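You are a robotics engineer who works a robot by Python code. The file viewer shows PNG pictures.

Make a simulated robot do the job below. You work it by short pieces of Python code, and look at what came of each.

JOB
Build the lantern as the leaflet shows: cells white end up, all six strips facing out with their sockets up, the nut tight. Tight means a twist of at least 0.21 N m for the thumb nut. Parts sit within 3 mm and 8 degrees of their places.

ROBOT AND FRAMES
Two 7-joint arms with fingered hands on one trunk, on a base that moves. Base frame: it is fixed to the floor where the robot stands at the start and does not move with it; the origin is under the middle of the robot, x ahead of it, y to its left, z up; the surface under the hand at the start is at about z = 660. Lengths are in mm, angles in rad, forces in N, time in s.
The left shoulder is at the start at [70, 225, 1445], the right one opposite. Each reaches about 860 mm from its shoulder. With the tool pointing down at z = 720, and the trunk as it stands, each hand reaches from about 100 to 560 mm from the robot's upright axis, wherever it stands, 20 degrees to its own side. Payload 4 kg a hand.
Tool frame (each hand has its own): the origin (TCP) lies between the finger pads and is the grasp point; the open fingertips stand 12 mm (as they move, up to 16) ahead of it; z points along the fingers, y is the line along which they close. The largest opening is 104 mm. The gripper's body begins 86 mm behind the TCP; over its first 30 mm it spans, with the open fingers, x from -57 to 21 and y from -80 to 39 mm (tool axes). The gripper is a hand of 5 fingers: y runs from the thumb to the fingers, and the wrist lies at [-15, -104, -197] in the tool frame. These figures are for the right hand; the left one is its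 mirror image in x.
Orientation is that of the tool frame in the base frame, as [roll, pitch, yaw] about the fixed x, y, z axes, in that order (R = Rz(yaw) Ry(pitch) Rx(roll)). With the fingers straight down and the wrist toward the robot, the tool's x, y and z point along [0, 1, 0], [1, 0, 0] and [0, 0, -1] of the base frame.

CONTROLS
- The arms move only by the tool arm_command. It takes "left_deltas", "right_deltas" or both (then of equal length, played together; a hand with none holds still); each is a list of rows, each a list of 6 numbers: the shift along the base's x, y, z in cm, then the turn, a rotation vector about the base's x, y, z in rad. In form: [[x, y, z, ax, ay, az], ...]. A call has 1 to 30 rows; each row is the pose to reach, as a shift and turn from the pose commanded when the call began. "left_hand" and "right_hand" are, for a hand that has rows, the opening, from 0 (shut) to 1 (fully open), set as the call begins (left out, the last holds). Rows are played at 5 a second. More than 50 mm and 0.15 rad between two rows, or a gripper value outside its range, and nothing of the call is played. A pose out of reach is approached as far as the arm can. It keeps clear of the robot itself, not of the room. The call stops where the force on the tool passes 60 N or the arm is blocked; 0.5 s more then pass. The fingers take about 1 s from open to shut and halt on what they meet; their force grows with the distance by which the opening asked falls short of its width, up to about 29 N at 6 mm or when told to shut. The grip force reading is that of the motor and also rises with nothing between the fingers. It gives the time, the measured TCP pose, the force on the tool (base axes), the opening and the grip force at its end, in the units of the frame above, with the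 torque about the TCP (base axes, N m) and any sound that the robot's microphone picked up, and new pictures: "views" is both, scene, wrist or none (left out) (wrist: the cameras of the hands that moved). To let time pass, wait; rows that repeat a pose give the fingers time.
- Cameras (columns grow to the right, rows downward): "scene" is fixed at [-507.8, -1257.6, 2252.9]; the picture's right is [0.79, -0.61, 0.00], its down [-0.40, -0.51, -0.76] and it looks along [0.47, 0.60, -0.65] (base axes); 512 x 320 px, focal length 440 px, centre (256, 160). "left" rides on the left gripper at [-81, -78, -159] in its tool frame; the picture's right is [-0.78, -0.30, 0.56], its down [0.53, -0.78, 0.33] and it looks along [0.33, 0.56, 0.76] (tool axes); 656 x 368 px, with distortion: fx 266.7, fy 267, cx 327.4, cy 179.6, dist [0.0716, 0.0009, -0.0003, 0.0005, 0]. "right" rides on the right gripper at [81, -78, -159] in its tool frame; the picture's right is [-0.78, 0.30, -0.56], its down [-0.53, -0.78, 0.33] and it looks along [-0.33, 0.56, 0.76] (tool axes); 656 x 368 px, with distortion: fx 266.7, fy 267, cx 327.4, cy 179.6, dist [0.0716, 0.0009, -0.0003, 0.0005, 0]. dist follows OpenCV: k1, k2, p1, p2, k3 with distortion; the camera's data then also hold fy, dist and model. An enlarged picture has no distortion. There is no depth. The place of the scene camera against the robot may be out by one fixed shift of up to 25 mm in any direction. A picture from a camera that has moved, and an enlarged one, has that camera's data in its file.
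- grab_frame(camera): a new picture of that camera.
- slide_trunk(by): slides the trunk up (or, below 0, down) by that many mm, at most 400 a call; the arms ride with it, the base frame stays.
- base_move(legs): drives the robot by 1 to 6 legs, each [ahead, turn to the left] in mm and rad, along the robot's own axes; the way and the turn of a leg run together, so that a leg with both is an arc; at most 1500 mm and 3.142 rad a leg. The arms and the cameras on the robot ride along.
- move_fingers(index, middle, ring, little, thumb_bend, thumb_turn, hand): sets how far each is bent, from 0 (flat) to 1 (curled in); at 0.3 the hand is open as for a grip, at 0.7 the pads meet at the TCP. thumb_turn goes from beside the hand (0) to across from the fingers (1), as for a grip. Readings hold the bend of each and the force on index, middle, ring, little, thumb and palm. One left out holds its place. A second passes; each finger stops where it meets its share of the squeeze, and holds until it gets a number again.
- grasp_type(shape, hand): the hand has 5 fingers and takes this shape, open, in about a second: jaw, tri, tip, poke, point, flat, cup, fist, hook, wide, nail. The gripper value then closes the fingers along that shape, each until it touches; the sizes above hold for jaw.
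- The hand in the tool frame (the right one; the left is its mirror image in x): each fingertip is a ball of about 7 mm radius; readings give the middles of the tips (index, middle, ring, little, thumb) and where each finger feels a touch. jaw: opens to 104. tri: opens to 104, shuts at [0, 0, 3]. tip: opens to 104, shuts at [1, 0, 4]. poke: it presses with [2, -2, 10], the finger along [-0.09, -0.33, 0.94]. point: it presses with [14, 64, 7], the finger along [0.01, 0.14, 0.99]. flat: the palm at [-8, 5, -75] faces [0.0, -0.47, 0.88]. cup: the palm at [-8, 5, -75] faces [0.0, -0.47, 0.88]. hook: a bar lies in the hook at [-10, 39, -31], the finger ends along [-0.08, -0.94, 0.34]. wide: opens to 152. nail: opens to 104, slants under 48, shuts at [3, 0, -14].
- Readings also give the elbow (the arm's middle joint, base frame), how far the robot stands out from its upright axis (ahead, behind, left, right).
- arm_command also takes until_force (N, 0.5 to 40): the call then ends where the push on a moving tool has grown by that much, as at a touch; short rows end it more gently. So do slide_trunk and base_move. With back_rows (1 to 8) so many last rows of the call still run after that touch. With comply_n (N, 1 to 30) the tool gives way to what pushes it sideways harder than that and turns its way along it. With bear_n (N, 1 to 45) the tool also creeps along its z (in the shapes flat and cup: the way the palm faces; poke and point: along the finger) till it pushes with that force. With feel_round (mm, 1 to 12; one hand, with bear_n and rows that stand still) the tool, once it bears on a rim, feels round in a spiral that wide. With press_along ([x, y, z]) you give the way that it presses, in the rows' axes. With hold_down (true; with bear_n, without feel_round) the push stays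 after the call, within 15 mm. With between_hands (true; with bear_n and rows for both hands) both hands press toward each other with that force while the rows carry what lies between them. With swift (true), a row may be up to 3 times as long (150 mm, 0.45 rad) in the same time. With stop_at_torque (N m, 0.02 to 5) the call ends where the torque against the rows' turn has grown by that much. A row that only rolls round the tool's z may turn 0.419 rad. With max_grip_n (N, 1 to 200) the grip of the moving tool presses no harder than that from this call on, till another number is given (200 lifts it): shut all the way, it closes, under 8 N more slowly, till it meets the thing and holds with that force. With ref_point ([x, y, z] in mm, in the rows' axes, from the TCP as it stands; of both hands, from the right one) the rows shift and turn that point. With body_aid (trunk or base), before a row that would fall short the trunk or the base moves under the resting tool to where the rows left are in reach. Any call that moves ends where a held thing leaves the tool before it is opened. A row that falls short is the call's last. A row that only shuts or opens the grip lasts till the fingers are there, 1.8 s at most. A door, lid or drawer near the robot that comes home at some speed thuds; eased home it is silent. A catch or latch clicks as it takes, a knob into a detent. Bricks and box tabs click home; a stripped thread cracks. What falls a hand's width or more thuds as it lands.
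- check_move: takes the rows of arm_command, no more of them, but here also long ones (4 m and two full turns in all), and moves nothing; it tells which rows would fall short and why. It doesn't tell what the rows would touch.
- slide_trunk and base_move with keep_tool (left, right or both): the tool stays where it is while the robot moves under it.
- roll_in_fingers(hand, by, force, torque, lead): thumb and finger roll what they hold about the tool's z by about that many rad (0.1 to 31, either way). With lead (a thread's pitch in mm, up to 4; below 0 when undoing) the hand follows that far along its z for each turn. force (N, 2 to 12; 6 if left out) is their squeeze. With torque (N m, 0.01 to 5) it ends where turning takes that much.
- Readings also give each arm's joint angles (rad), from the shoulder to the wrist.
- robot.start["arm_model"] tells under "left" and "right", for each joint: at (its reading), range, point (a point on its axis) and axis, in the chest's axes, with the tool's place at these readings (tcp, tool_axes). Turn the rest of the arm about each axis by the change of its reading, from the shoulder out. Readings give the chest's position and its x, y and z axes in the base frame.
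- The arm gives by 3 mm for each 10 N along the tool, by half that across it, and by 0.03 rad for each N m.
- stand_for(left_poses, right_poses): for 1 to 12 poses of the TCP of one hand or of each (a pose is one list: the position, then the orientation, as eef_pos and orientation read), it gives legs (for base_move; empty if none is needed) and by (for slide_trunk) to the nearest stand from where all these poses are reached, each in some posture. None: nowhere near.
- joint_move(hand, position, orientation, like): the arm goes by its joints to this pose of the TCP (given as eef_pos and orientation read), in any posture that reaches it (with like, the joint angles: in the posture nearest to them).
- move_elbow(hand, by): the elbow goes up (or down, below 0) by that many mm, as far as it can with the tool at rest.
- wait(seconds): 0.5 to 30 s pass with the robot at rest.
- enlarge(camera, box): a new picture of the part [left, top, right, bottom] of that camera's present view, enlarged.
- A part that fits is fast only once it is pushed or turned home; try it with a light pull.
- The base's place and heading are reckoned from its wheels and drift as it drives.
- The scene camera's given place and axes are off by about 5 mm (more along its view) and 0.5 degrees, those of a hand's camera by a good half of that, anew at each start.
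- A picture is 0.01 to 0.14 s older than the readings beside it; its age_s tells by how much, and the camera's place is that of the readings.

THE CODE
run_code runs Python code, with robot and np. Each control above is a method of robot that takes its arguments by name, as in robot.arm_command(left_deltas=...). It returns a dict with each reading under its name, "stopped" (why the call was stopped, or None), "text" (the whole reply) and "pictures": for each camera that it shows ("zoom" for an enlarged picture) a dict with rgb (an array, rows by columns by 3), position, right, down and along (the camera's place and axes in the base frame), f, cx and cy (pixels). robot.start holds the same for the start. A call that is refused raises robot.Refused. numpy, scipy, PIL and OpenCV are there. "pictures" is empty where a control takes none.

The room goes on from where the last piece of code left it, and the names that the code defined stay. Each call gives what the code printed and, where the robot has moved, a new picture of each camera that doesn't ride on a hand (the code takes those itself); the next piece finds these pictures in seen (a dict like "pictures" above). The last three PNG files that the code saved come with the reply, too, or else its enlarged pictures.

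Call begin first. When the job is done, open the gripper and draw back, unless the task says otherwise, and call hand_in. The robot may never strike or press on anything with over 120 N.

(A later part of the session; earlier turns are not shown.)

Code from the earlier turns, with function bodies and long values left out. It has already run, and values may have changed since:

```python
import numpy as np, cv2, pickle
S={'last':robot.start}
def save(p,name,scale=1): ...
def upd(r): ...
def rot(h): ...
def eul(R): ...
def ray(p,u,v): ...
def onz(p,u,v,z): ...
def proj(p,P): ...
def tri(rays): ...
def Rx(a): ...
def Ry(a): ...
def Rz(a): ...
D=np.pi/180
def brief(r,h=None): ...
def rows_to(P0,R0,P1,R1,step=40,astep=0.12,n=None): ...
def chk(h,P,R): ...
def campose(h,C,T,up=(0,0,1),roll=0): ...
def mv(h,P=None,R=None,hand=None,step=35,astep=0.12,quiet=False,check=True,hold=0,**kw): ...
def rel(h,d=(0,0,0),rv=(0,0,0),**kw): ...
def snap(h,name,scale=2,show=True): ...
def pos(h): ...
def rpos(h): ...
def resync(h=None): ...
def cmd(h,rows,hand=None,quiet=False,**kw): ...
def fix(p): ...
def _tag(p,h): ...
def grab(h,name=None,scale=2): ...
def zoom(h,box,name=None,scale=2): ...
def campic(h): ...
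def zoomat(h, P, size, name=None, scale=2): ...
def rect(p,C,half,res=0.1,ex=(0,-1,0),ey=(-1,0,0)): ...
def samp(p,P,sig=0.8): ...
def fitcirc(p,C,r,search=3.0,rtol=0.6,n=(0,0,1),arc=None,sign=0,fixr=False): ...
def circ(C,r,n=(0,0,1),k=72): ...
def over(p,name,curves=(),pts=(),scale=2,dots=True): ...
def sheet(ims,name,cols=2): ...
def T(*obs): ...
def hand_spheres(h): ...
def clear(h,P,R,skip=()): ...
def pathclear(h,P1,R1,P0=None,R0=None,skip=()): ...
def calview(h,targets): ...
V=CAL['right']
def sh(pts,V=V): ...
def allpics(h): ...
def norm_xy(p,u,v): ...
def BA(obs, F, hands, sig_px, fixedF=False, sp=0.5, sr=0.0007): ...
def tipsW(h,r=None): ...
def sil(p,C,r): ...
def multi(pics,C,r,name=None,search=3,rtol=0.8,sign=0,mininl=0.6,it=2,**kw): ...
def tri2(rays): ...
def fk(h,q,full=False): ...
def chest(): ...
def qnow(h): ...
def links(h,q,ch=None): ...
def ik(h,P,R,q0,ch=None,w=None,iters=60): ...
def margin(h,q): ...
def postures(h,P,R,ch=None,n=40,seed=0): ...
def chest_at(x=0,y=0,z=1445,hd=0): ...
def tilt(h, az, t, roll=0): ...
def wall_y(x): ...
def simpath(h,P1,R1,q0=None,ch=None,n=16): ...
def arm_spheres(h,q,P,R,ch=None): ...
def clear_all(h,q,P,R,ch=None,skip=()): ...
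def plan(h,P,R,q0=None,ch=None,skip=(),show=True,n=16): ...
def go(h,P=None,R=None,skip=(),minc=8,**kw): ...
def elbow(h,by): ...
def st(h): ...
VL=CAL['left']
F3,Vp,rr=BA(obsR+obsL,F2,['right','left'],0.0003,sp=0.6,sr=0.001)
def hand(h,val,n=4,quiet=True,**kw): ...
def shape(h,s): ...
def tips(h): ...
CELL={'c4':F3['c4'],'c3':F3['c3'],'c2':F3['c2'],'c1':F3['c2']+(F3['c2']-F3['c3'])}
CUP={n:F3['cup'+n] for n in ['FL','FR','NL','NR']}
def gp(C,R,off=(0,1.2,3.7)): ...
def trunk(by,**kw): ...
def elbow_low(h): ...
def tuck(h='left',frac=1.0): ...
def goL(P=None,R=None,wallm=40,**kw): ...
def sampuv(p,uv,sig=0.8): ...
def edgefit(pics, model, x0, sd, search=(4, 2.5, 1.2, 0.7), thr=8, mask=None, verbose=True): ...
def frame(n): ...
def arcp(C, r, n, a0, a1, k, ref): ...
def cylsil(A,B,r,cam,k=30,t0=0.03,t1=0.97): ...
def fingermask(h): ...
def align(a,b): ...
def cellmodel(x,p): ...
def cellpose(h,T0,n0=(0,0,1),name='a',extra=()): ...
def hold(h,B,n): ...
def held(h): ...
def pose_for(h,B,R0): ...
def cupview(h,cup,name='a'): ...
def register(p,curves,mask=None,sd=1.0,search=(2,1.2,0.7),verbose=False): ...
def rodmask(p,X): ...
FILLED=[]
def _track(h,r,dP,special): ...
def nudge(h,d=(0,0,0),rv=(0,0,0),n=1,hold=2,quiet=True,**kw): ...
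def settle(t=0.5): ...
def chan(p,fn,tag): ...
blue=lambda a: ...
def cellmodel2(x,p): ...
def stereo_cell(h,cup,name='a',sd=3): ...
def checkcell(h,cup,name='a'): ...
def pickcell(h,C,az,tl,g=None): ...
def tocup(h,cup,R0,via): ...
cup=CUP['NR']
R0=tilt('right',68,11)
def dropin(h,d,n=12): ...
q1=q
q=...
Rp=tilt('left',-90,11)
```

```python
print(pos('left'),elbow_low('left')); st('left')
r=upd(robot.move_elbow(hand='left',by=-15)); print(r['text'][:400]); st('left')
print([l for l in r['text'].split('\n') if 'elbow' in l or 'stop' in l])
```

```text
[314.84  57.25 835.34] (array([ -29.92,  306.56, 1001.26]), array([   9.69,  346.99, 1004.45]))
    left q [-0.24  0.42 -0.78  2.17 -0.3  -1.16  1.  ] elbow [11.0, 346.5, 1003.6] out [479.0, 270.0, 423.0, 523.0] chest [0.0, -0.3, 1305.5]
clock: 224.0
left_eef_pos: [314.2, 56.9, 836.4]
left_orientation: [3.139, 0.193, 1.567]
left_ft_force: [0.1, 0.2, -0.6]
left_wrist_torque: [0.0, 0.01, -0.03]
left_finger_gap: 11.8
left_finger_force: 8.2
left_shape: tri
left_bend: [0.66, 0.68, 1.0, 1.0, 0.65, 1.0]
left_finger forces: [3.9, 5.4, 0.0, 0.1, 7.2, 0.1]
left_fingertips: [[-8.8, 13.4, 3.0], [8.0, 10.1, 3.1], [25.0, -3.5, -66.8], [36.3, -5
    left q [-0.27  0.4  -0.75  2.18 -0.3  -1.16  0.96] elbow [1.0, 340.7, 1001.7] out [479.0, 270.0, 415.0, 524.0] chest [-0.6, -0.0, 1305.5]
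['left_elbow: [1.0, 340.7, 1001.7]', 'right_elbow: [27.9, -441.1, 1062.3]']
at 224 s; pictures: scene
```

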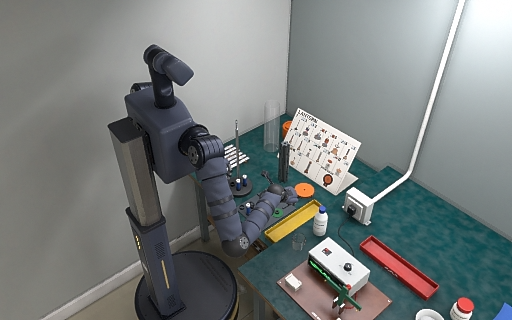

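```python
lib11=r'''
def tuck(h='left',frac=1.0):
    lo,e=elbow_low(h)
    if (e[1]-lo[1])*(1 if h=='left' else -1)>8:
        r=upd(robot.move_elbow(hand=h,by=float(min((lo[2]-e[2])*frac,-3)-6))); _track(h,r,np.zeros(3),False)
        e2=np.array(r[h+'_elbow']); print('    tuck',e.round(),'->',e2); return abs(e2[1]-e[1])>3
    return False
def goL(P=None,R=None,wallm=40,**kw):
    h='left'; P=pos(h) if P is None else np.array(P,float); R=rot(h) if R is None else R
    for it in range(14):
        sp=simpath(h,P,R,n=16); cl=[wall_y(links(h,s[0])[1][0])-links(h,s[0])[1][1]-68 for s in sp]
        lim=max(min(wallm,cl[0]-18),18)
        k=next((i for i,c in enumerate(cl) if c<lim),None)
        if k is None: return go(h,P,R,**kw)
        if k>=2: go(h,sp[k-1][2]+(pos(h)-sp[0][2]),sp[k-1][3]@sp[0][3].T@rot(h),**{**kw,'quiet':True})
        if not tuck(h) and k<2: raise RuntimeError('elbow near wall %s'%np.round(cl))
    raise RuntimeError('goL: no progress')
'''
open('lib11.py','w').write(lib11); exec(lib11)
goL((320,200,835),Rp)
```

```text
tuck [   1.  358. 1011.] -> [  -0.9  355.2 1010.1]
    tuck [  -1.  372. 1016.] -> [  -2.   370.3 1016.1]
    tuck [  -1.  370. 1016.] -> [  -2.   370.3 1016.1]
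Traceback (most recent call last):
  File "code56", line 21, in <module>
    goL((320,200,835),Rp)
    ~~~^^^^^^^^^^^^^^^^^^
RuntimeError: elbow near wall [ 22.  16.  10.   3.  -3.  -9. -15. -21. -26. -32. -38. -44. -49. -54. -60. -65. -70.]
at 227 s; pictures: scene
```

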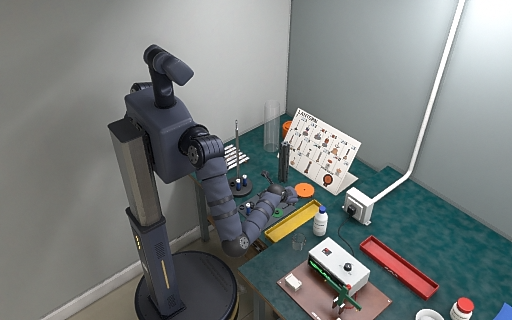

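```python
print(pos('left'),elbow_low('left')); st('left')
r=upd(robot.move_elbow(hand='left',by=-100)); print(r['stopped']); st('left')
print([k for k in r if k not in robot.start], r['text'][-600:])
```

```text
[316.02  91.05 834.76] (array([ -58.33,  296.32, 1008.34]), array([  -1.02,  369.94, 1016.33]))
    left q [-0.29  0.5  -0.69  2.21 -0.22 -1.1   0.96] elbow [-2.0, 370.3, 1016.1] out [479.0, 270.0, 447.0, 523.0] chest [-0.0, -0.9, 1304.3]
None
    left q [-0.39  0.38 -0.56  2.21 -0.21 -1.07  0.79] elbow [-30.6, 336.0, 1011.2] out [480.0, 270.0, 410.0, 523.0] chest [-0.0, 1.0, 1305.2]
['left_touch', 'left hand out of reach, approached as far as the arm can'] er_force: 0.1
right_shape: tri
right_bend: [0.57, 0.58, 0.95, 0.96, 0.59, 1.0]
right_finger forces: [0.0, 0.1, 0.0, 0.0, 0.0, 0.1]
right_fingertips: [[8.7, 23.3, 3.6], [-9.8, 23.4, 4.5], [-24.5, -6.6, -55.8], [-35.4, -8.0, -62.9], [0.7, -24.2, 3.4]]
right_joint angles: [-0.255, 0.738, -0.216, 2.032, 0.545, -0.812, 0.705]
right_elbow: [26.8, -444.8, 1061.5]
trunk travel left (down, up): [-800.0, 140.0]
robot x, y, heading: [3.3, -1.4, -0.004]
stands out: [480.0, 270.0, 410.0, 523.0]
chest position: [-0.0, 1.0, 1305.2]
chest axes: [[1.0, 0.0, -0.0004], [0.0, 1.0, -0.0003], [0.0004, 0.0003, 1.0]]
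at 228 s; pictures: scene
```

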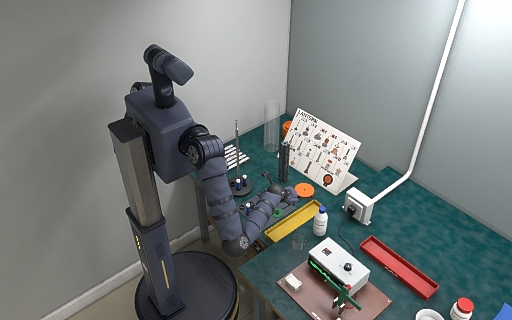

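```python
brief(S['last'],'left')
lib12=r'''
def tuck(h='left',frac=1.0):
    lo,e=elbow_low(h)
    if (e[1]-lo[1])*(1 if h=='left' else -1)>8:
        r=upd(robot.move_elbow(hand=h,by=-200.)); _track(h,r,np.zeros(3),False)
        e2=np.array(r[h+'_elbow']); print('    tuck',e.round(),'->',e2,'tcp off',(rpos(h)-pos(h)).round(1)); return abs(e2[1]-e[1])>3
    return False
'''
open('lib12.py','w').write(lib12); exec(lib12)
tuck()
goL((325,200,835),Rp)
```

```text
left pos [316.5  92.6 834.1] rpy [179.9  11.   89.8] F [0.2, -0.4, 0.1] T [-0.04, 0.01, 0.0] gap 11.8 ff [3.7, 5.3, 0.0, 0.0, 7.3, 0.1]
    tuck [ -33.  337. 1011.] -> [ -33.3  337.6 1011.3] tcp off [ 0.3  1.2 -0.5]
    tuck [ -33.  353. 1018.] -> [ -32.3  354.1 1020.1] tcp off [ 1.5  0.1 -0.8]
    tuck [ -34.  368. 1026.] -> [ -56.9  326.9 1016.2] tcp off [-0.5 -0.5 -0.2]
    tuck [ -60.  352. 1029.] -> [ -81.   304.4 1024. ] tcp off [-0.9 -0.8 -0.5]
left pos [324.3 200.3 835.1] rpy [-180.    10.9   90.2] F [0.8, 0.1, 0.3] T [-0.02, 0.02, -0.01] gap 11.4 ff [3.6, 4.7, 0.0, 0.0, 7.1, 0.1]
    elbow [-77.7, 344.4, 1033.8] pred [ -76.  343. 1034.] q [-0.56  0.37 -0.12  2.23  0.19 -0.95  0.4 ] {}
at 233 s; pictures: scene
```

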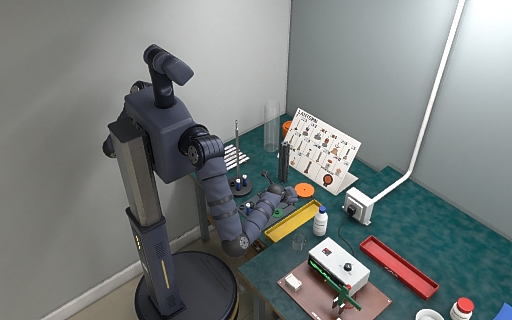

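```python
cup=CUP['FL']; R0=tilt('left',-112,11)
B2,n2=tocup('left',cup,R0,[(-50,75,80),(0,65,75)])
```

```text
tuck [ -63.  356. 1033.] -> [ -78.4  293.4 1018.7] tcp off [-1.6  0.8 -0.3]
    tuck [  -2.  354. 1009.] -> [ -4.2 240.4 984.9] tcp off [-0.  -1.1 -1.1]
left pos [451.4 139.  774.8] rpy [-179.5   10.    68.4] F [-0.2, -0.2, 0.3] T [0.0, 0.01, 0.01] gap 11.1 ff [4.2, 4.2, 0.1, 0.0, 6.6, 0.1]
    elbow [68.5, 293.0, 984.2] pred [ 65. 254. 976.] q [-0.06  0.22 -0.22  1.69  0.47 -0.98 -0.16] {'rod': 19}
   reg left [-0.56  0.43  0.37]
   edgefit [449.91 135.89 765.13   3.07   3.22] inl [59, 39, 6, 30]
   bottom-cup [-2.22 -3.59  4.26] tilt [2.7  2.83]
at 241 s; pictures: scene, a.png
```

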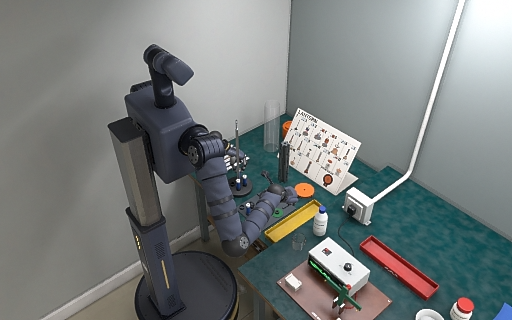

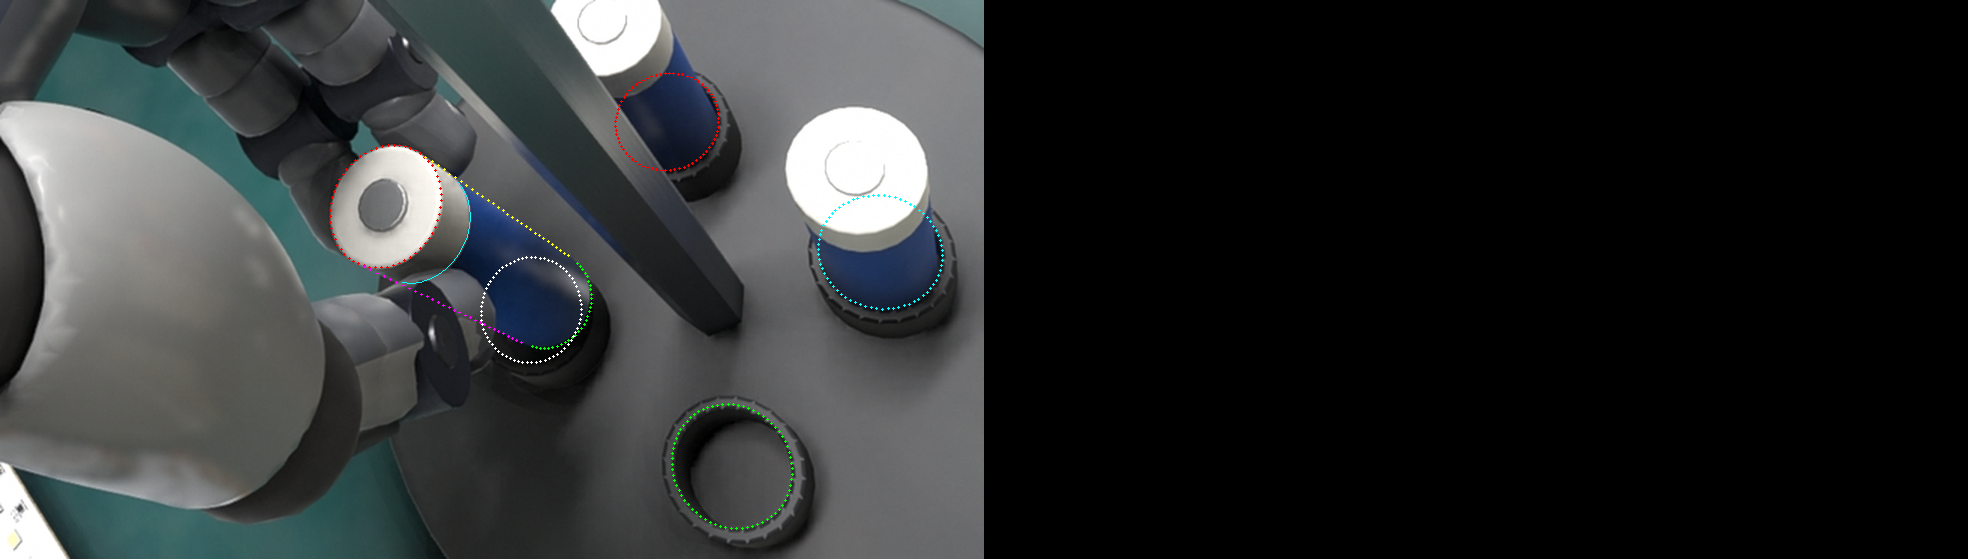

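```python
hold('left',B2,n2)
w=dropin('left',(2.3,3.7,0))
cupview('left',cup)
```

```text
left pos [450.6 143.7 736.5] rpy [-178.9    9.9   67.9] F [-0.5, 0.3, -0.2] T [-0.02, -0.01, 0.01] gap 11.0 ff [4.3, 4.8, 0.1, 0.1, 6.7, 0.1]
   STOPPED: stopped in row 11 (left hand): the force on the tool changed by as much as was asked; the commanded pose now lies on the row's line, as far along as the tool got
   went 17.06699634418578 bottom z [449.01 136.4  683.22]
   gap 11.0 tips [[-8.8, 13.4, 3.0], [9.0, 10.0, 3.7], [25.0, -3.5, -66.8], [36.3, -5.6, -70.5], [0.1, -13.1, 3.2]] F [4.3, 4.8, 0.1, 0.1, 6.7, 0.1] bend [0.66, 0.68, 1.0, 1.0, 0.66, 1.0]
at 244 s; pictures: scene, a.png
```

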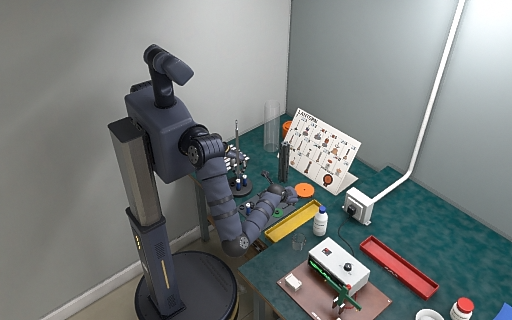

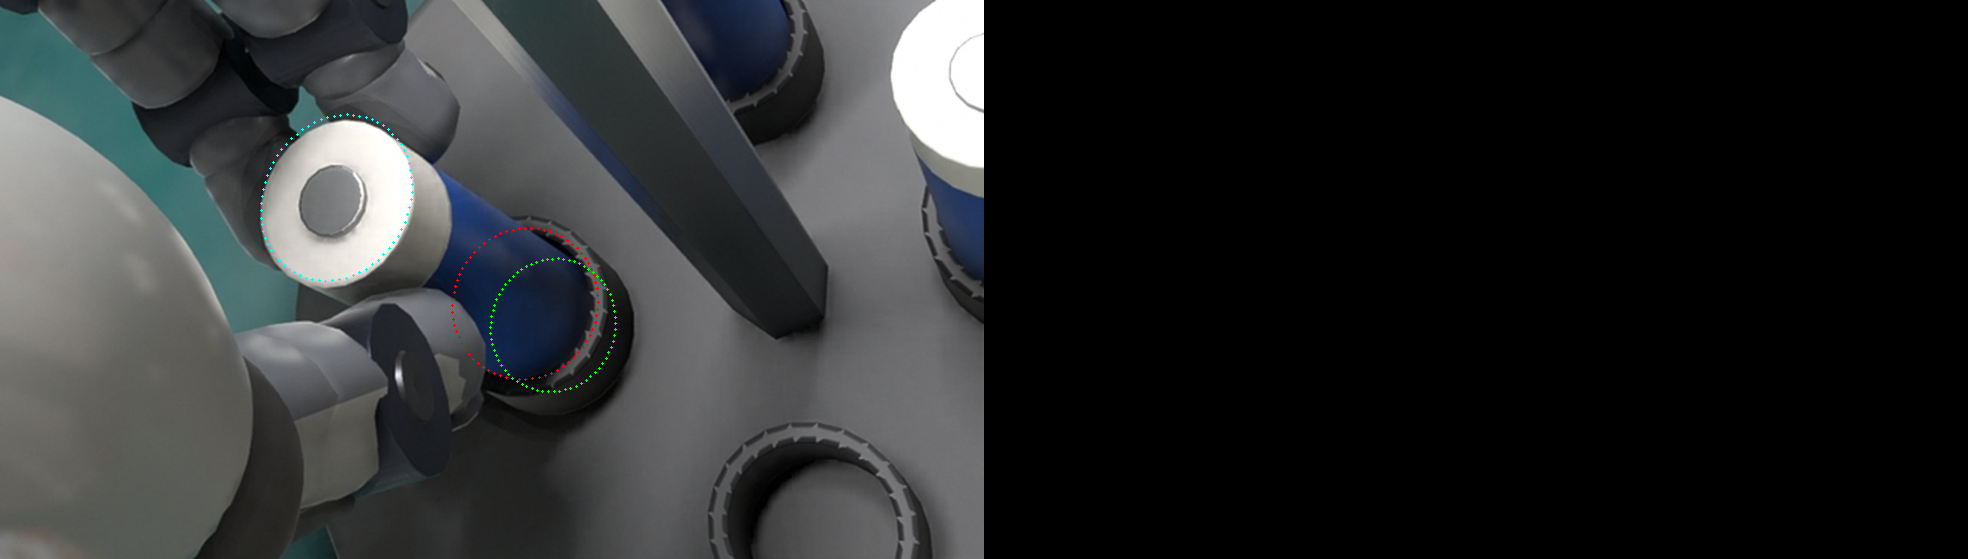

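```python
nudge('left',(-2.0,-2.5,0),hold=1)
hand('left',0.28,n=4)
go('left',pos('left')+[2,5,50],step=15,quiet=True)
goL(pos('left')+[-20,65,45],quiet=True)
FILLED.append('FL'); checkcell('left',cup)
goL((325,200,835),Rp,quiet=True); goL((315,10,835),Rp); 
pickcell('left',CELL['c2'],-90,9)
```

```text
edgefit [446.9  137.58 747.57] inl [60]
   top-cup [-2.15  1.31 51.55]
left pos [316.7   9.6 834.4] rpy [179.8  10.8  89.9] F [0.4, -0.2, -0.1] T [0.01, 0.02, -0.03] gap 28.2 ff [0.1, 0.1, 0.0, 0.1, 0.1, 0.1]
    elbow [-17.0, 273.2, 988.4] pred [ -93.  135. 1033.] q [-0.31  0.19 -0.74  2.1  -0.41 -1.16  0.85] {'rod': 31}
   cell seen [-0.19 -0.02  0.  ] 0.9555555555555556
   gap 12.3 tips [[-8.8, 11.6, 4.3], [9.9, 12.9, 3.1], [25.2, -5.6, -65.8], [37.1, -5.7, -71.0], [0.3, -13.1, 2.8]] F [3.7, 3.8, 0.1, 0.0, 7.0, 0.0] bend [0.66, 0.66, 1.0, 1.0, 0.66, 1.0]
   edgefit [357.44 -66.43 830.86  -1.18  -0.17] inl [59, 37, 0, 16]
   tilt [-1.04 -0.15]
   gap 12.3 tips [[-8.8, 11.6, 4.3], [9.9, 12.9, 3.1], [25.2, -5.6, -65.8], [37.1, -5.7, -71.0], [0.3, -13.1, 2.8]] F [3.7, 3.9, 0.1, 0.1, 7.0, 0.1] bend [0.66, 0.66, 1.0, 1.0, 0.66, 1.0]
at 263 s; pictures: scene, a.png, b.png
```

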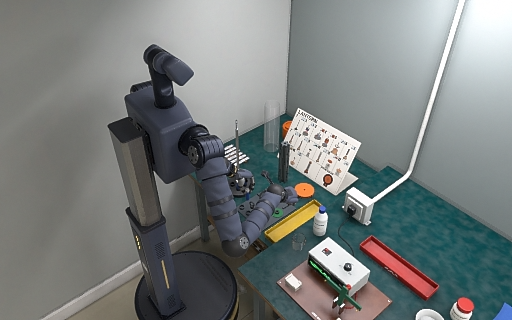

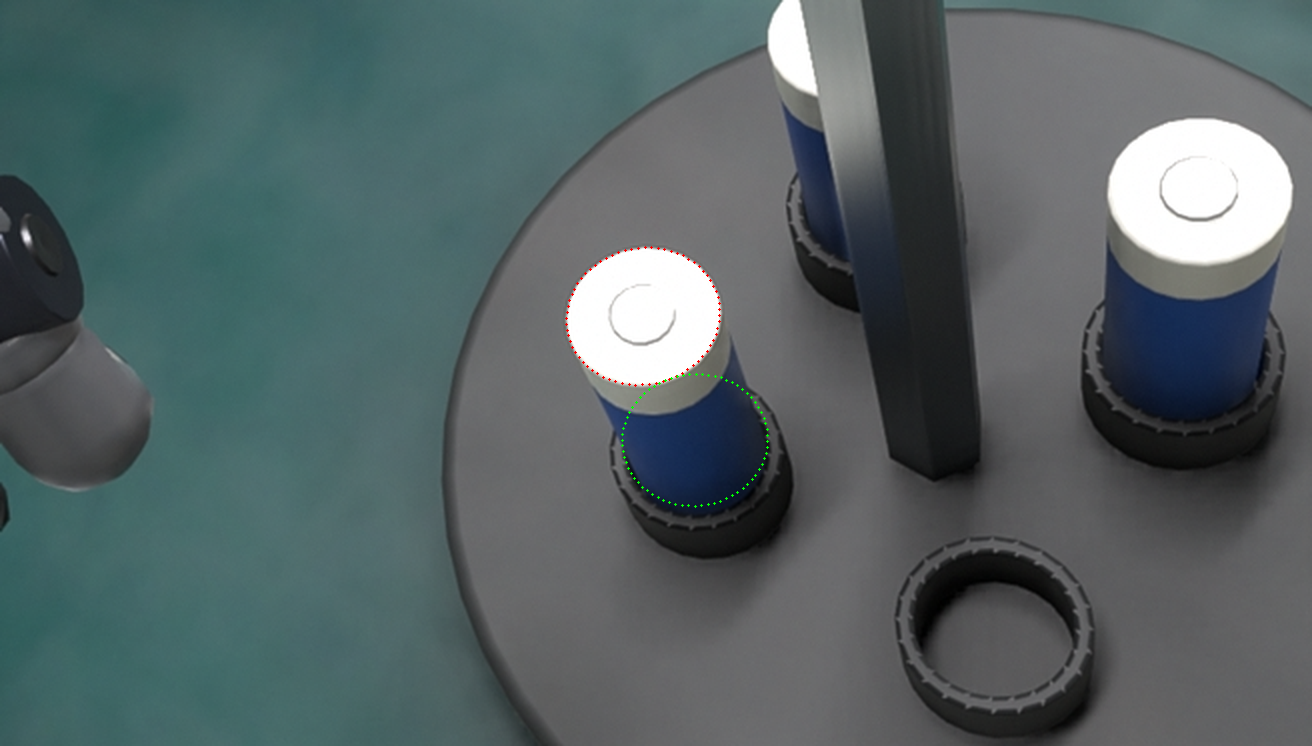

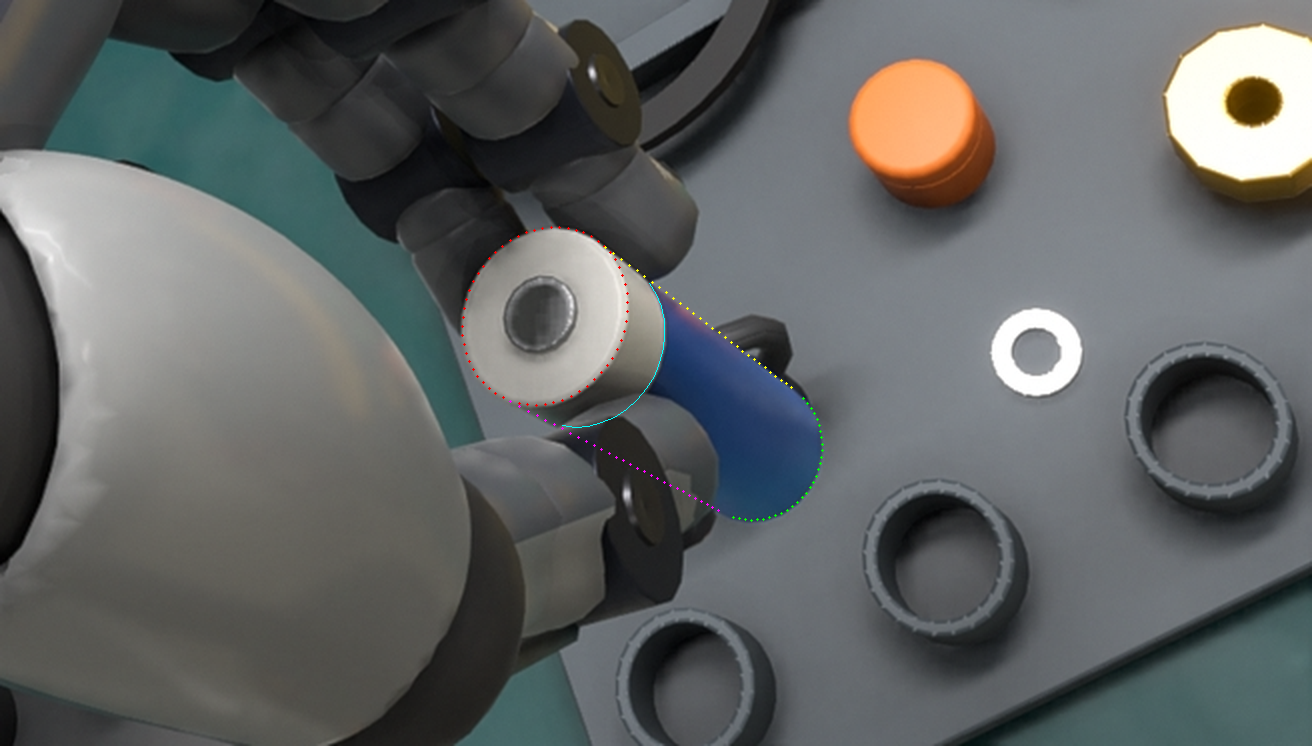

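```python
cup=CUP['NL']; R0=tilt('left',-43,10)
goL((325,0,835),tilt('left',-75,10),quiet=True)
goL((335,130,835),tilt('left',-50,10))
B2,n2=tocup('left',cup,R0,[(-25,20,75)])
```

```text
left pos [336.7 130.9 835.7] rpy [180.    9.9 130.1] F [-0.1, 0.1, -0.7] T [0.02, 0.02, 0.02] gap 12.3 ff [3.6, 3.8, 0.1, 0.0, 7.0, 0.0]
    elbow [-16.2, 298.5, 993.5] pred [-22. 288. 994.] q [-0.31  0.26 -0.64  2.15 -0.6  -1.46  1.42] {'rod': 28}
left pos [402.8 130.1 775.7] rpy [-179.5    9.3  137. ] F [-0.8, 0.5, 0.2] T [-0.02, -0.01, -0.01] gap 12.3 ff [3.8, 3.9, 0.0, 0.0, 6.9, 0.0]
    elbow [59.2, 288.2, 980.1] pred [ 43. 261. 978.] q [-0.08  0.23 -0.68  1.8  -0.51 -1.44  1.62] {'rod': 14}
   reg left [0.29 0.99 0.54]
   edgefit [403.82 128.39 765.65  -0.25   0.31] inl [54, 32, 2, 30]
   bottom-cup [-0.37 -2.22  4.77] tilt [-0.22  0.27]
at 268 s; pictures: scene, a.png
```

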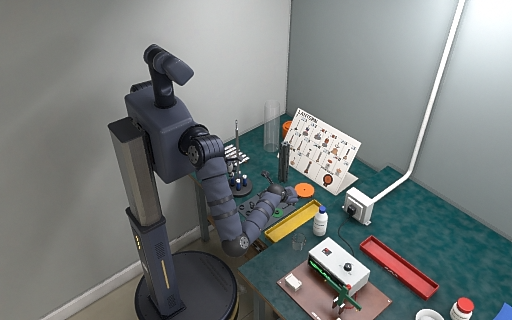

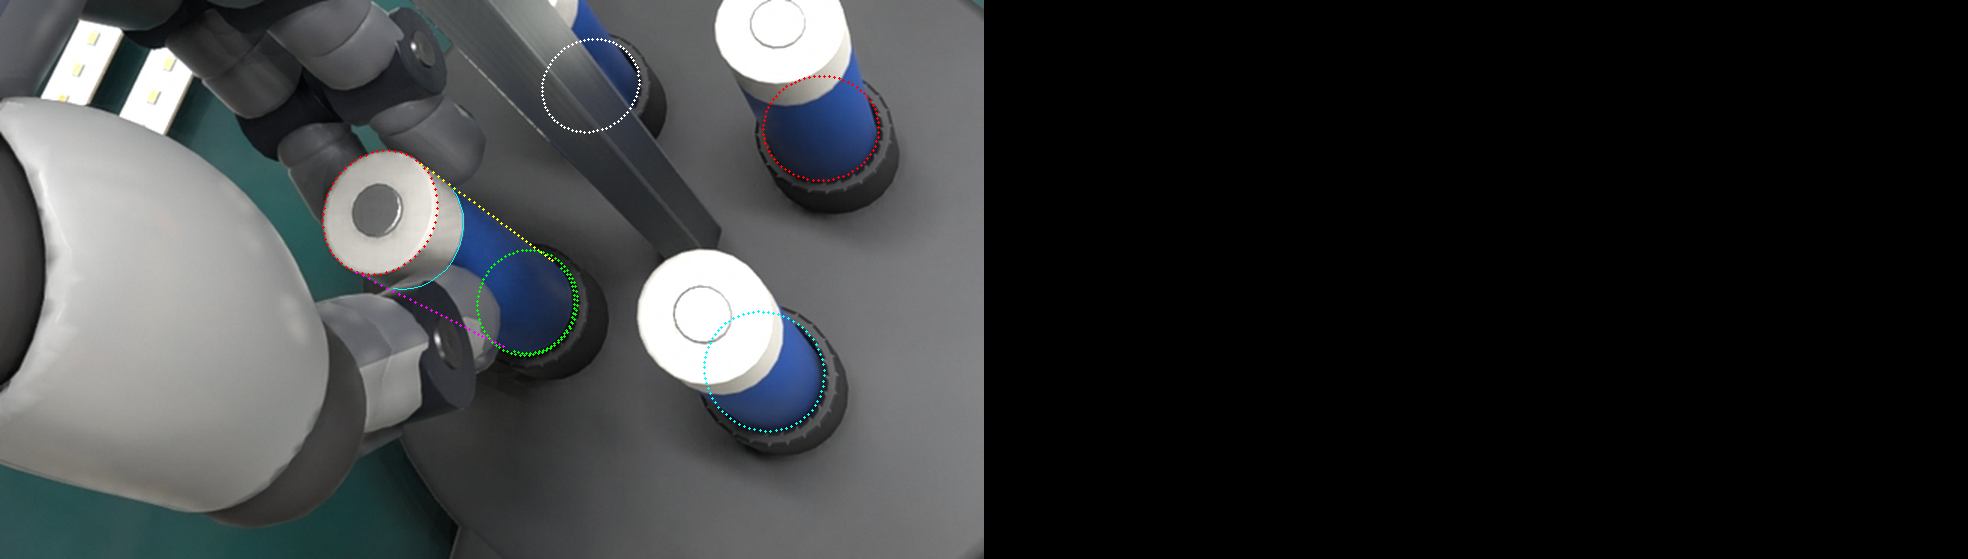

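```python
hold('left',B2,n2)
w=dropin('left',(0.4,2.0,0))
if w>14:
    hand('left',0.26,n=4)
    go('left',pos('left')+[-4,4,50],step=15,quiet=True)
    goL(pos('left')+[-45,40,45],quiet=True)
    FILLED.append('NL'); checkcell('left',cup)
else: cupview('left',cup)
```

```text
left pos [405.1 130.7 736.5] rpy [-179.2    9.1  137.3] F [-0.4, -1.1, 0.7] T [0.01, 0.02, 0.01] gap 12.4 ff [3.9, 4.0, 0.0, 0.0, 7.5, 0.1]
   STOPPED: stopped in row 11 (left hand): the force on the tool changed by as much as was asked; the commanded pose now lies on the row's line, as far along as the tool got
   went 18.455795371784802 bottom z [404.59 130.2  682.17]
   gap 12.4 tips [[-8.8, 11.6, 4.3], [9.9, 12.9, 3.1], [25.2, -5.6, -65.8], [37.1, -5.7, -71.0], [-0.5, -13.4, 2.7]] F [3.9, 4.0, 0.0, 0.0, 7.5, 0.1] bend [0.66, 0.66, 1.0, 1.0, 0.66, 1.0]
   edgefit [404.51 130.36 748.01] inl [60]
   top-cup [ 0.06  0.06 52.13]
at 275 s; pictures: scene, a.png
```

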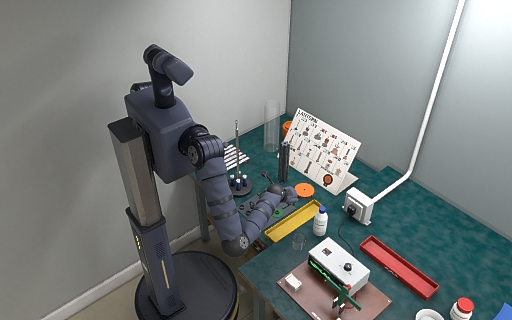

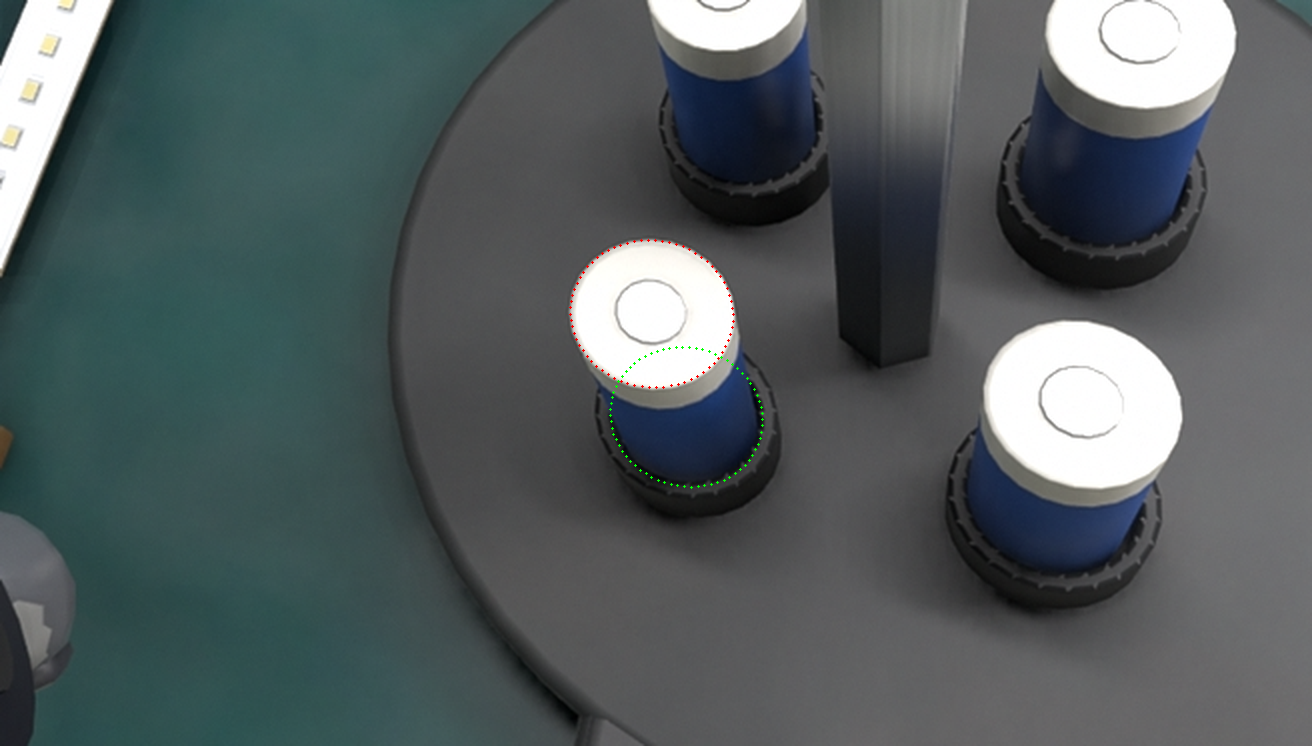

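```python
pinp=[v['z']['base'] for v in VL if 'base' in v['z']]+[v['z']['base'] for v in V if 'base' in v['z']]
pin0=np.array([350,100,692.])
p=zoomat('left',pin0,30,'a'); 
ims=[]
for q in [p]+pinp:
    uv=proj(q,pin0); H,W=q['rgb'].shape[:2]
    if 10<uv[0]<W-10 and 10<uv[1]<H-10: ims.append(rect(q,pin0,12,0.08))
sheet(ims,'s',5)
```

```text
at 275 s; pictures: a.png, s.png
```

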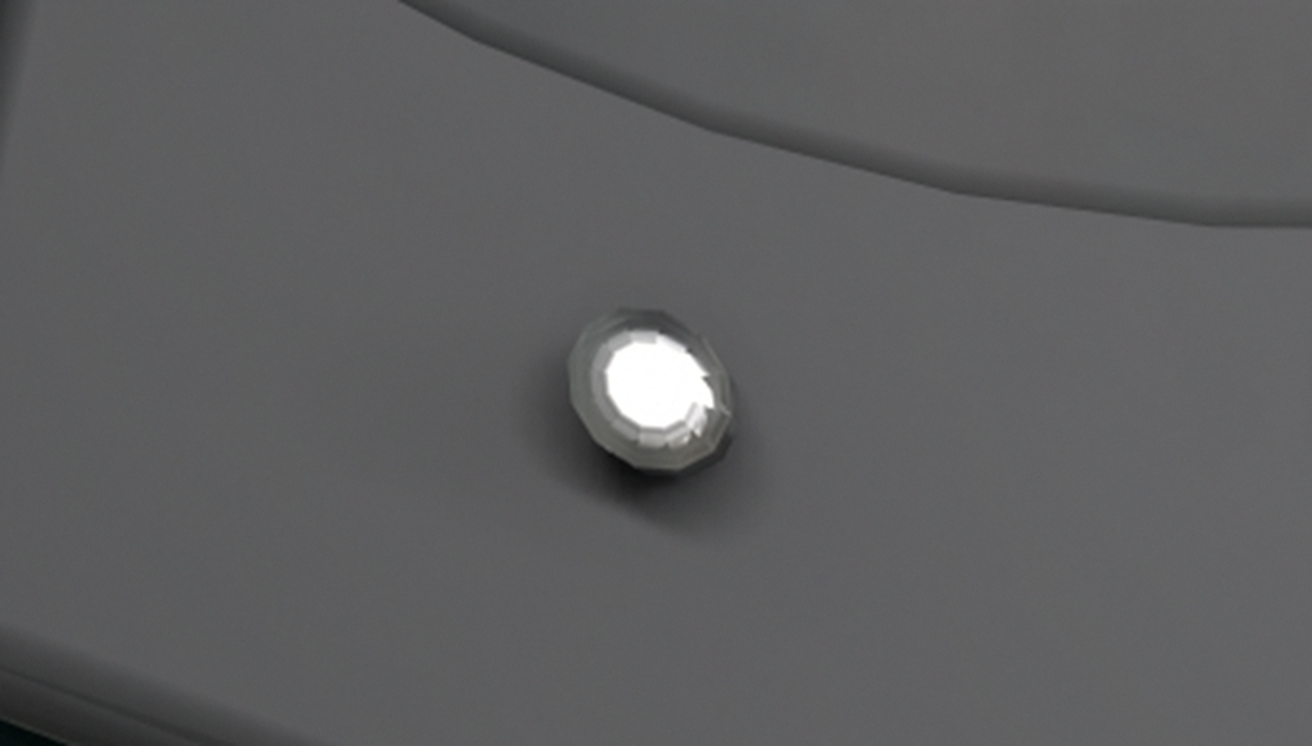

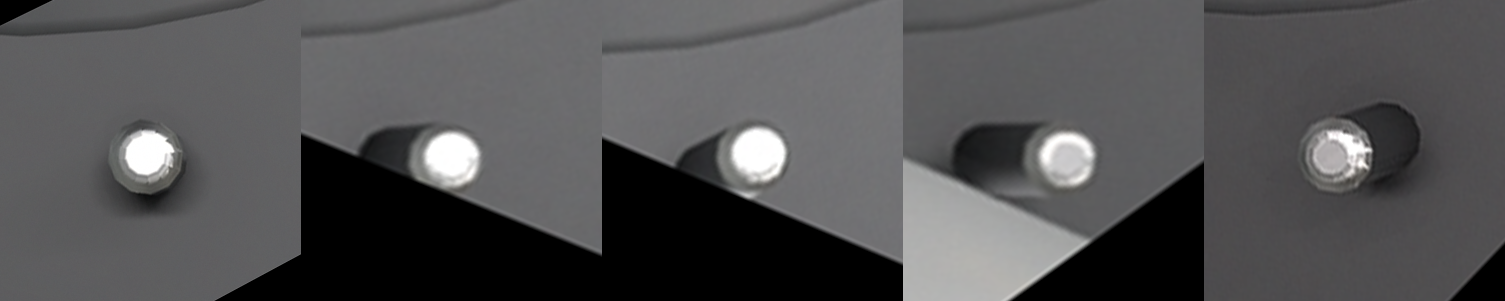

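```python
def tipfit(ps,P0,r=1.75):
    fs=[fitcirc(q,P0,r,search=2.5,rtol=0.4,sign=-1) for q in ps]; return tri([f['ray'] for f in fs if f])
ps=[q for q in [p]+pinp if 10<proj(q,pin0)[0]<q['rgb'].shape[1]-10 and 10<proj(q,pin0)[1]<q['rgb'].shape[0]-10]
PIN,e=tipfit(ps,pin0+[0,0,1]); print(PIN,np.array(e))
goL((380,240,850),tilt('left',-70,10),quiet=True)
goL((430,290,880),tilt('left',-95,8))
K=F3['knob']; Rk=tilt('right',75,0)
hand('right',0.38)
go('right',gp(K+[0,0,50],Rk,(0,0.6,3.7)),Rk); settle()
p=zoomat('right',K,70); f=fitcirc(p,K,11.6,search=3,rtol=0.3); print(f['c']-K,f['r'],f['inl']); over(p,'a',[circ(f['c'],f['r'])])
```

```text
[349.5  100.33 694.13] [0.35 0.47 0.2  0.33 0.44]
    tuck [  19.  349. 1004.] -> [  1.5 326.2 996.6] tcp off [-0.7 -1.6  0.2]
    tuck [   4.  348. 1005.] -> [ -11.8  319.4 1000.9] tcp off [ 0.4 -0.5  1.1]
    tuck [ -12.  347. 1012.] -> [ -27.6  318.5 1002.2] tcp off [ 0.7 -0.5 -0.5]
    tuck [ -23.  347. 1013.] -> [-51.2 247.8 999.9] tcp off [-1. -1.  0.]
    tuck [ -15.  349. 1010.] -> [-13.2 236.1 984.1] tcp off [-1.   0.5  1.3]
left pos [428.  291.2 881.6] rpy [-179.7    8.    85.1] F [0.1, 0.9, 0.0] T [0.0, 0.01, 0.0] gap 26.6 ff [0.0, 0.0, 0.0, 0.0, 0.1, 0.0]
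    elbow [24.9, 341.0, 999.0] pred [ 33. 309. 987.] q [-0.2   0.35  0.16  2.06  0.55 -1.25 -0.02] {}
right pos [431.3 -96.  735.1] rpy [179.7   0.1  75.1] F [0.5, 0.4, -0.3] T [-0.01, -0.02, 0.04] gap 35.3 ff [0.1, 0.0, 0.0, 0.1, 0.1, 0.0]
    elbow [78.6, -262.5, 974.3] pred [  61. -240.  974.] q [-0.03  0.16 -0.64  1.61 -0.45 -1.12  1.05] {}
[-0.2   0.11  0.  ] 11.733485948717716 0.8444444444444444
at 293 s; pictures: scene, a.png
```

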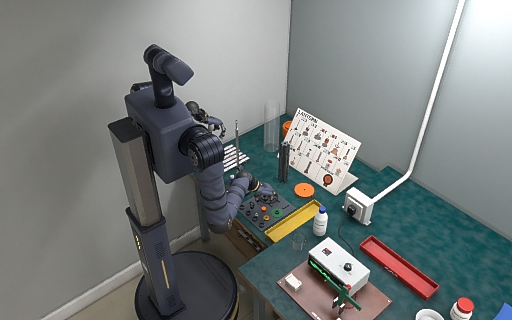

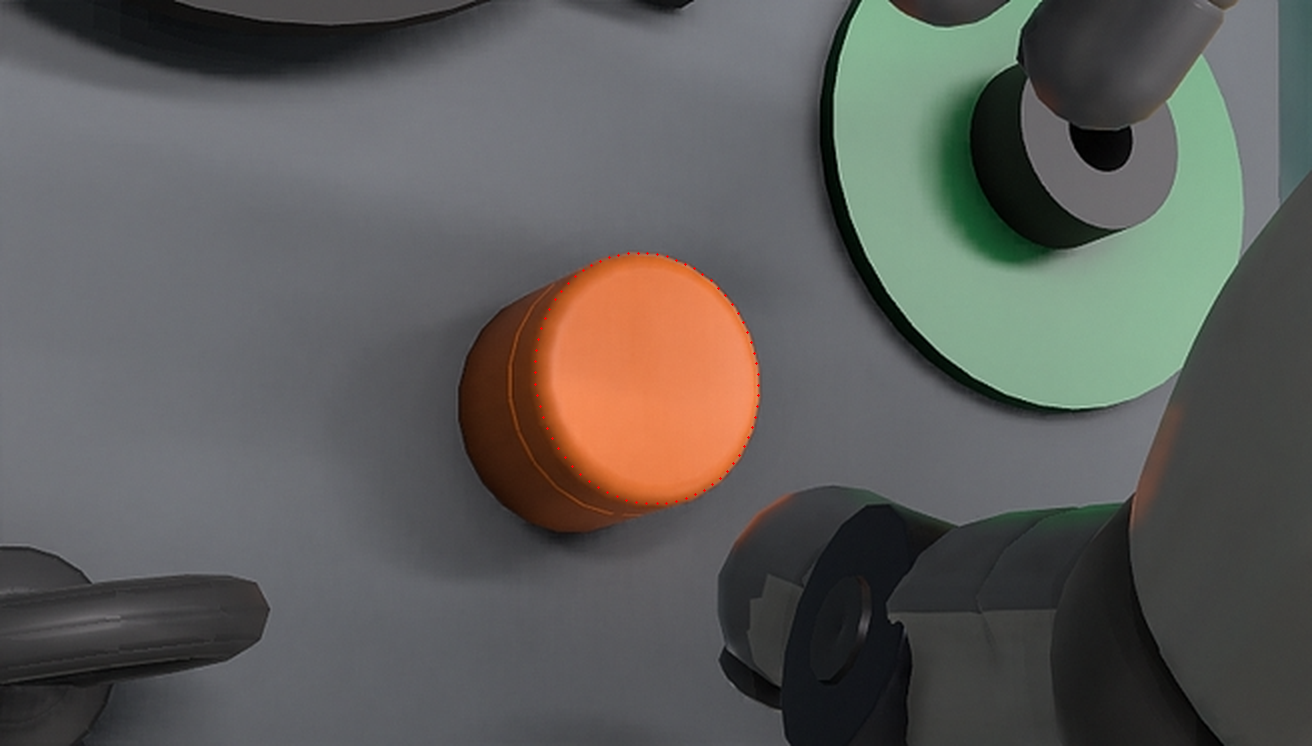

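```python
def knobmodel(x,p):
    B=x[:3]; n=np.array([x[3]*D,x[4]*D,1]); n/=np.linalg.norm(n); cam=p['position']; r=x[5]
    return [arcp(B,r,n,-80,80,40,cam),arcp(B+(x[6]-1.0)*n,r-0.3,n,100,260,40,cam)]+cylsil(B,B+(x[6]-2)*n,r,cam,k=12)
orange=lambda a:(a[...,0]-a[...,2])/(a.sum(-1)/3+25)*200
xk=edgefit([chan(p,orange,'o')],knobmodel,[*f['c'][:2],666,0,0,12,18],[1,1,0.2,.01,.01,0.5,1],search=(1.5,1,0.6))
im0=over(p,None,knobmodel(xk,p),scale=1.5)
go('right',gp([xk[0],xk[1],678.5],Rk,(0,0.3,3.7)),Rk,step=15,until_force=4)
hand('right',0,n=8,max_grip_n=10); tips('right')
go('right',pos('right')+[0,0,24],step=8,quiet=True); go('right',pos('right')+[0,0,46],quiet=True); settle()
p=zoomat('right',xk[:3]+[0,0,80],60)
xk2=edgefit([chan(p,orange,'o')],knobmodel,xk+[0,0,70,0,0,0,0],[2,2,0.5,1.5,1.5,0.01,0.01],search=(2.5,1.5,0.8),mask=fingermask('right'))
sheet([im0,over(p,None,knobmodel(xk2,p),scale=1.5)],'s')
```

```text
edgefit [431.49 -96.57 666.01   0.    -0.    11.97  17.99] inl [40, 40, 12, 12]
Traceback (most recent call last):
  File "code66", line 8, in <module>
    go('right',gp([xk[0],xk[1],678.5],Rk,(0,0.3,3.7)),Rk,step=15,until_force=4)
    ~~^^^^^^^^^^^^^^^^^^^^^^^^^^^^^^^^^^^^^^^^^^^^^^^^^^^^^^^^^^^^^^^^^^^^^^^^^
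RuntimeError: TOO CLOSE {'table': 6}
at 293 s; pictures: none, as the robot has not moved
```

```python
go('right',gp([xk[0],xk[1],678.5],Rk,(0,0.3,3.7)),Rk,step=15,until_force=4,skip=('table',))
hand('right',0,n=8,max_grip_n=10); tips('right')
go('right',pos('right')+[0,0,24],step=8,quiet=True,skip=('table',)); go('right',pos('right')+[0,0,46],quiet=True); settle()
p=zoomat('right',xk[:3]+[0,0,80],60)
xk2=edgefit([chan(p,orange,'o')],knobmodel,xk+[0,0,70,0,0,0,0],[2,2,0.5,1.5,1.5,0.01,0.01],search=(2.5,1.5,0.8),mask=fingermask('right'))
sheet([im0,over(p,None,knobmodel(xk2,p),scale=1.5)],'s')
```

```text
Traceback (most recent call last):
  File "code67", line 2, in <module>
    go('right',gp([xk[0],xk[1],678.5],Rk,(0,0.3,3.7)),Rk,step=15,until_force=4,skip=('table',))
    ~~^^^^^^^^^^^^^^^^^^^^^^^^^^^^^^^^^^^^^^^^^^^^^^^^^^^^^^^^^^^^^^^^^^^^^^^^^^^^^^^^^^^^^^^^^
RuntimeError: TOO CLOSE {'table': 6}
at 293 s; pictures: none, as the robot has not moved
```

```python
_ca=clear_all
def clear_all(h,q,P,R,ch=None,skip=()):
    return {k:v for k,v in _ca(h,q,P,R,ch,skip).items() if k not in skip}
go('right',gp([xk[0],xk[1],678.5],Rk,(0,0.3,3.7)),Rk,step=15,until_force=4,skip=('table',))
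hand('right',0,n=8,max_grip_n=10); tips('right')
go('right',pos('right')+[0,0,24],step=8,quiet=True,skip=('table',)); go('right',pos('right')+[0,0,46],quiet=True); settle()
p=zoomat('right',xk[:3]+[0,0,80],60)
xk2=edgefit([chan(p,orange,'o')],knobmodel,xk+[0,0,70,0,0,0,0],[2,2,0.5,1.5,1.5,0.01,0.01],search=(2.5,1.5,0.8),mask=fingermask('right'))
sheet([im0,over(p,None,knobmodel(xk2,p),scale=1.5)],'s')
```

```text
right pos [430.6 -97.4 680.7] rpy [179.9   0.   74.7] F [0.5, 0.5, 0.0] T [-0.01, 0.01, 0.01] gap 35.3 ff [0.0, 0.0, 0.0, 0.0, 0.0, 0.1]
    elbow [94.7, -263.6, 979.1] pred [  85. -254.  976.] q [ 0.02  0.16 -0.7   1.39 -0.48 -0.99  1.2 ] {}
   gap 17.0 tips [[8.9, 15.3, 4.1], [-8.4, 15.3, 2.8], [-25.5, -4.8, -65.2], [-36.0, -6.0, -69.7], [0.0, -15.8, 3.1]] F [4.8, 3.5, 0.0, 0.1, 8.6, 0.0] bend [0.63, 0.64, 1.0, 1.0, 0.64, 1.0]
   edgefit [432.07 -96.67 736.13   0.5    2.42  11.97  17.99] inl [25, 39, 0, 10]
at 301 s; pictures: scene, s.png
```

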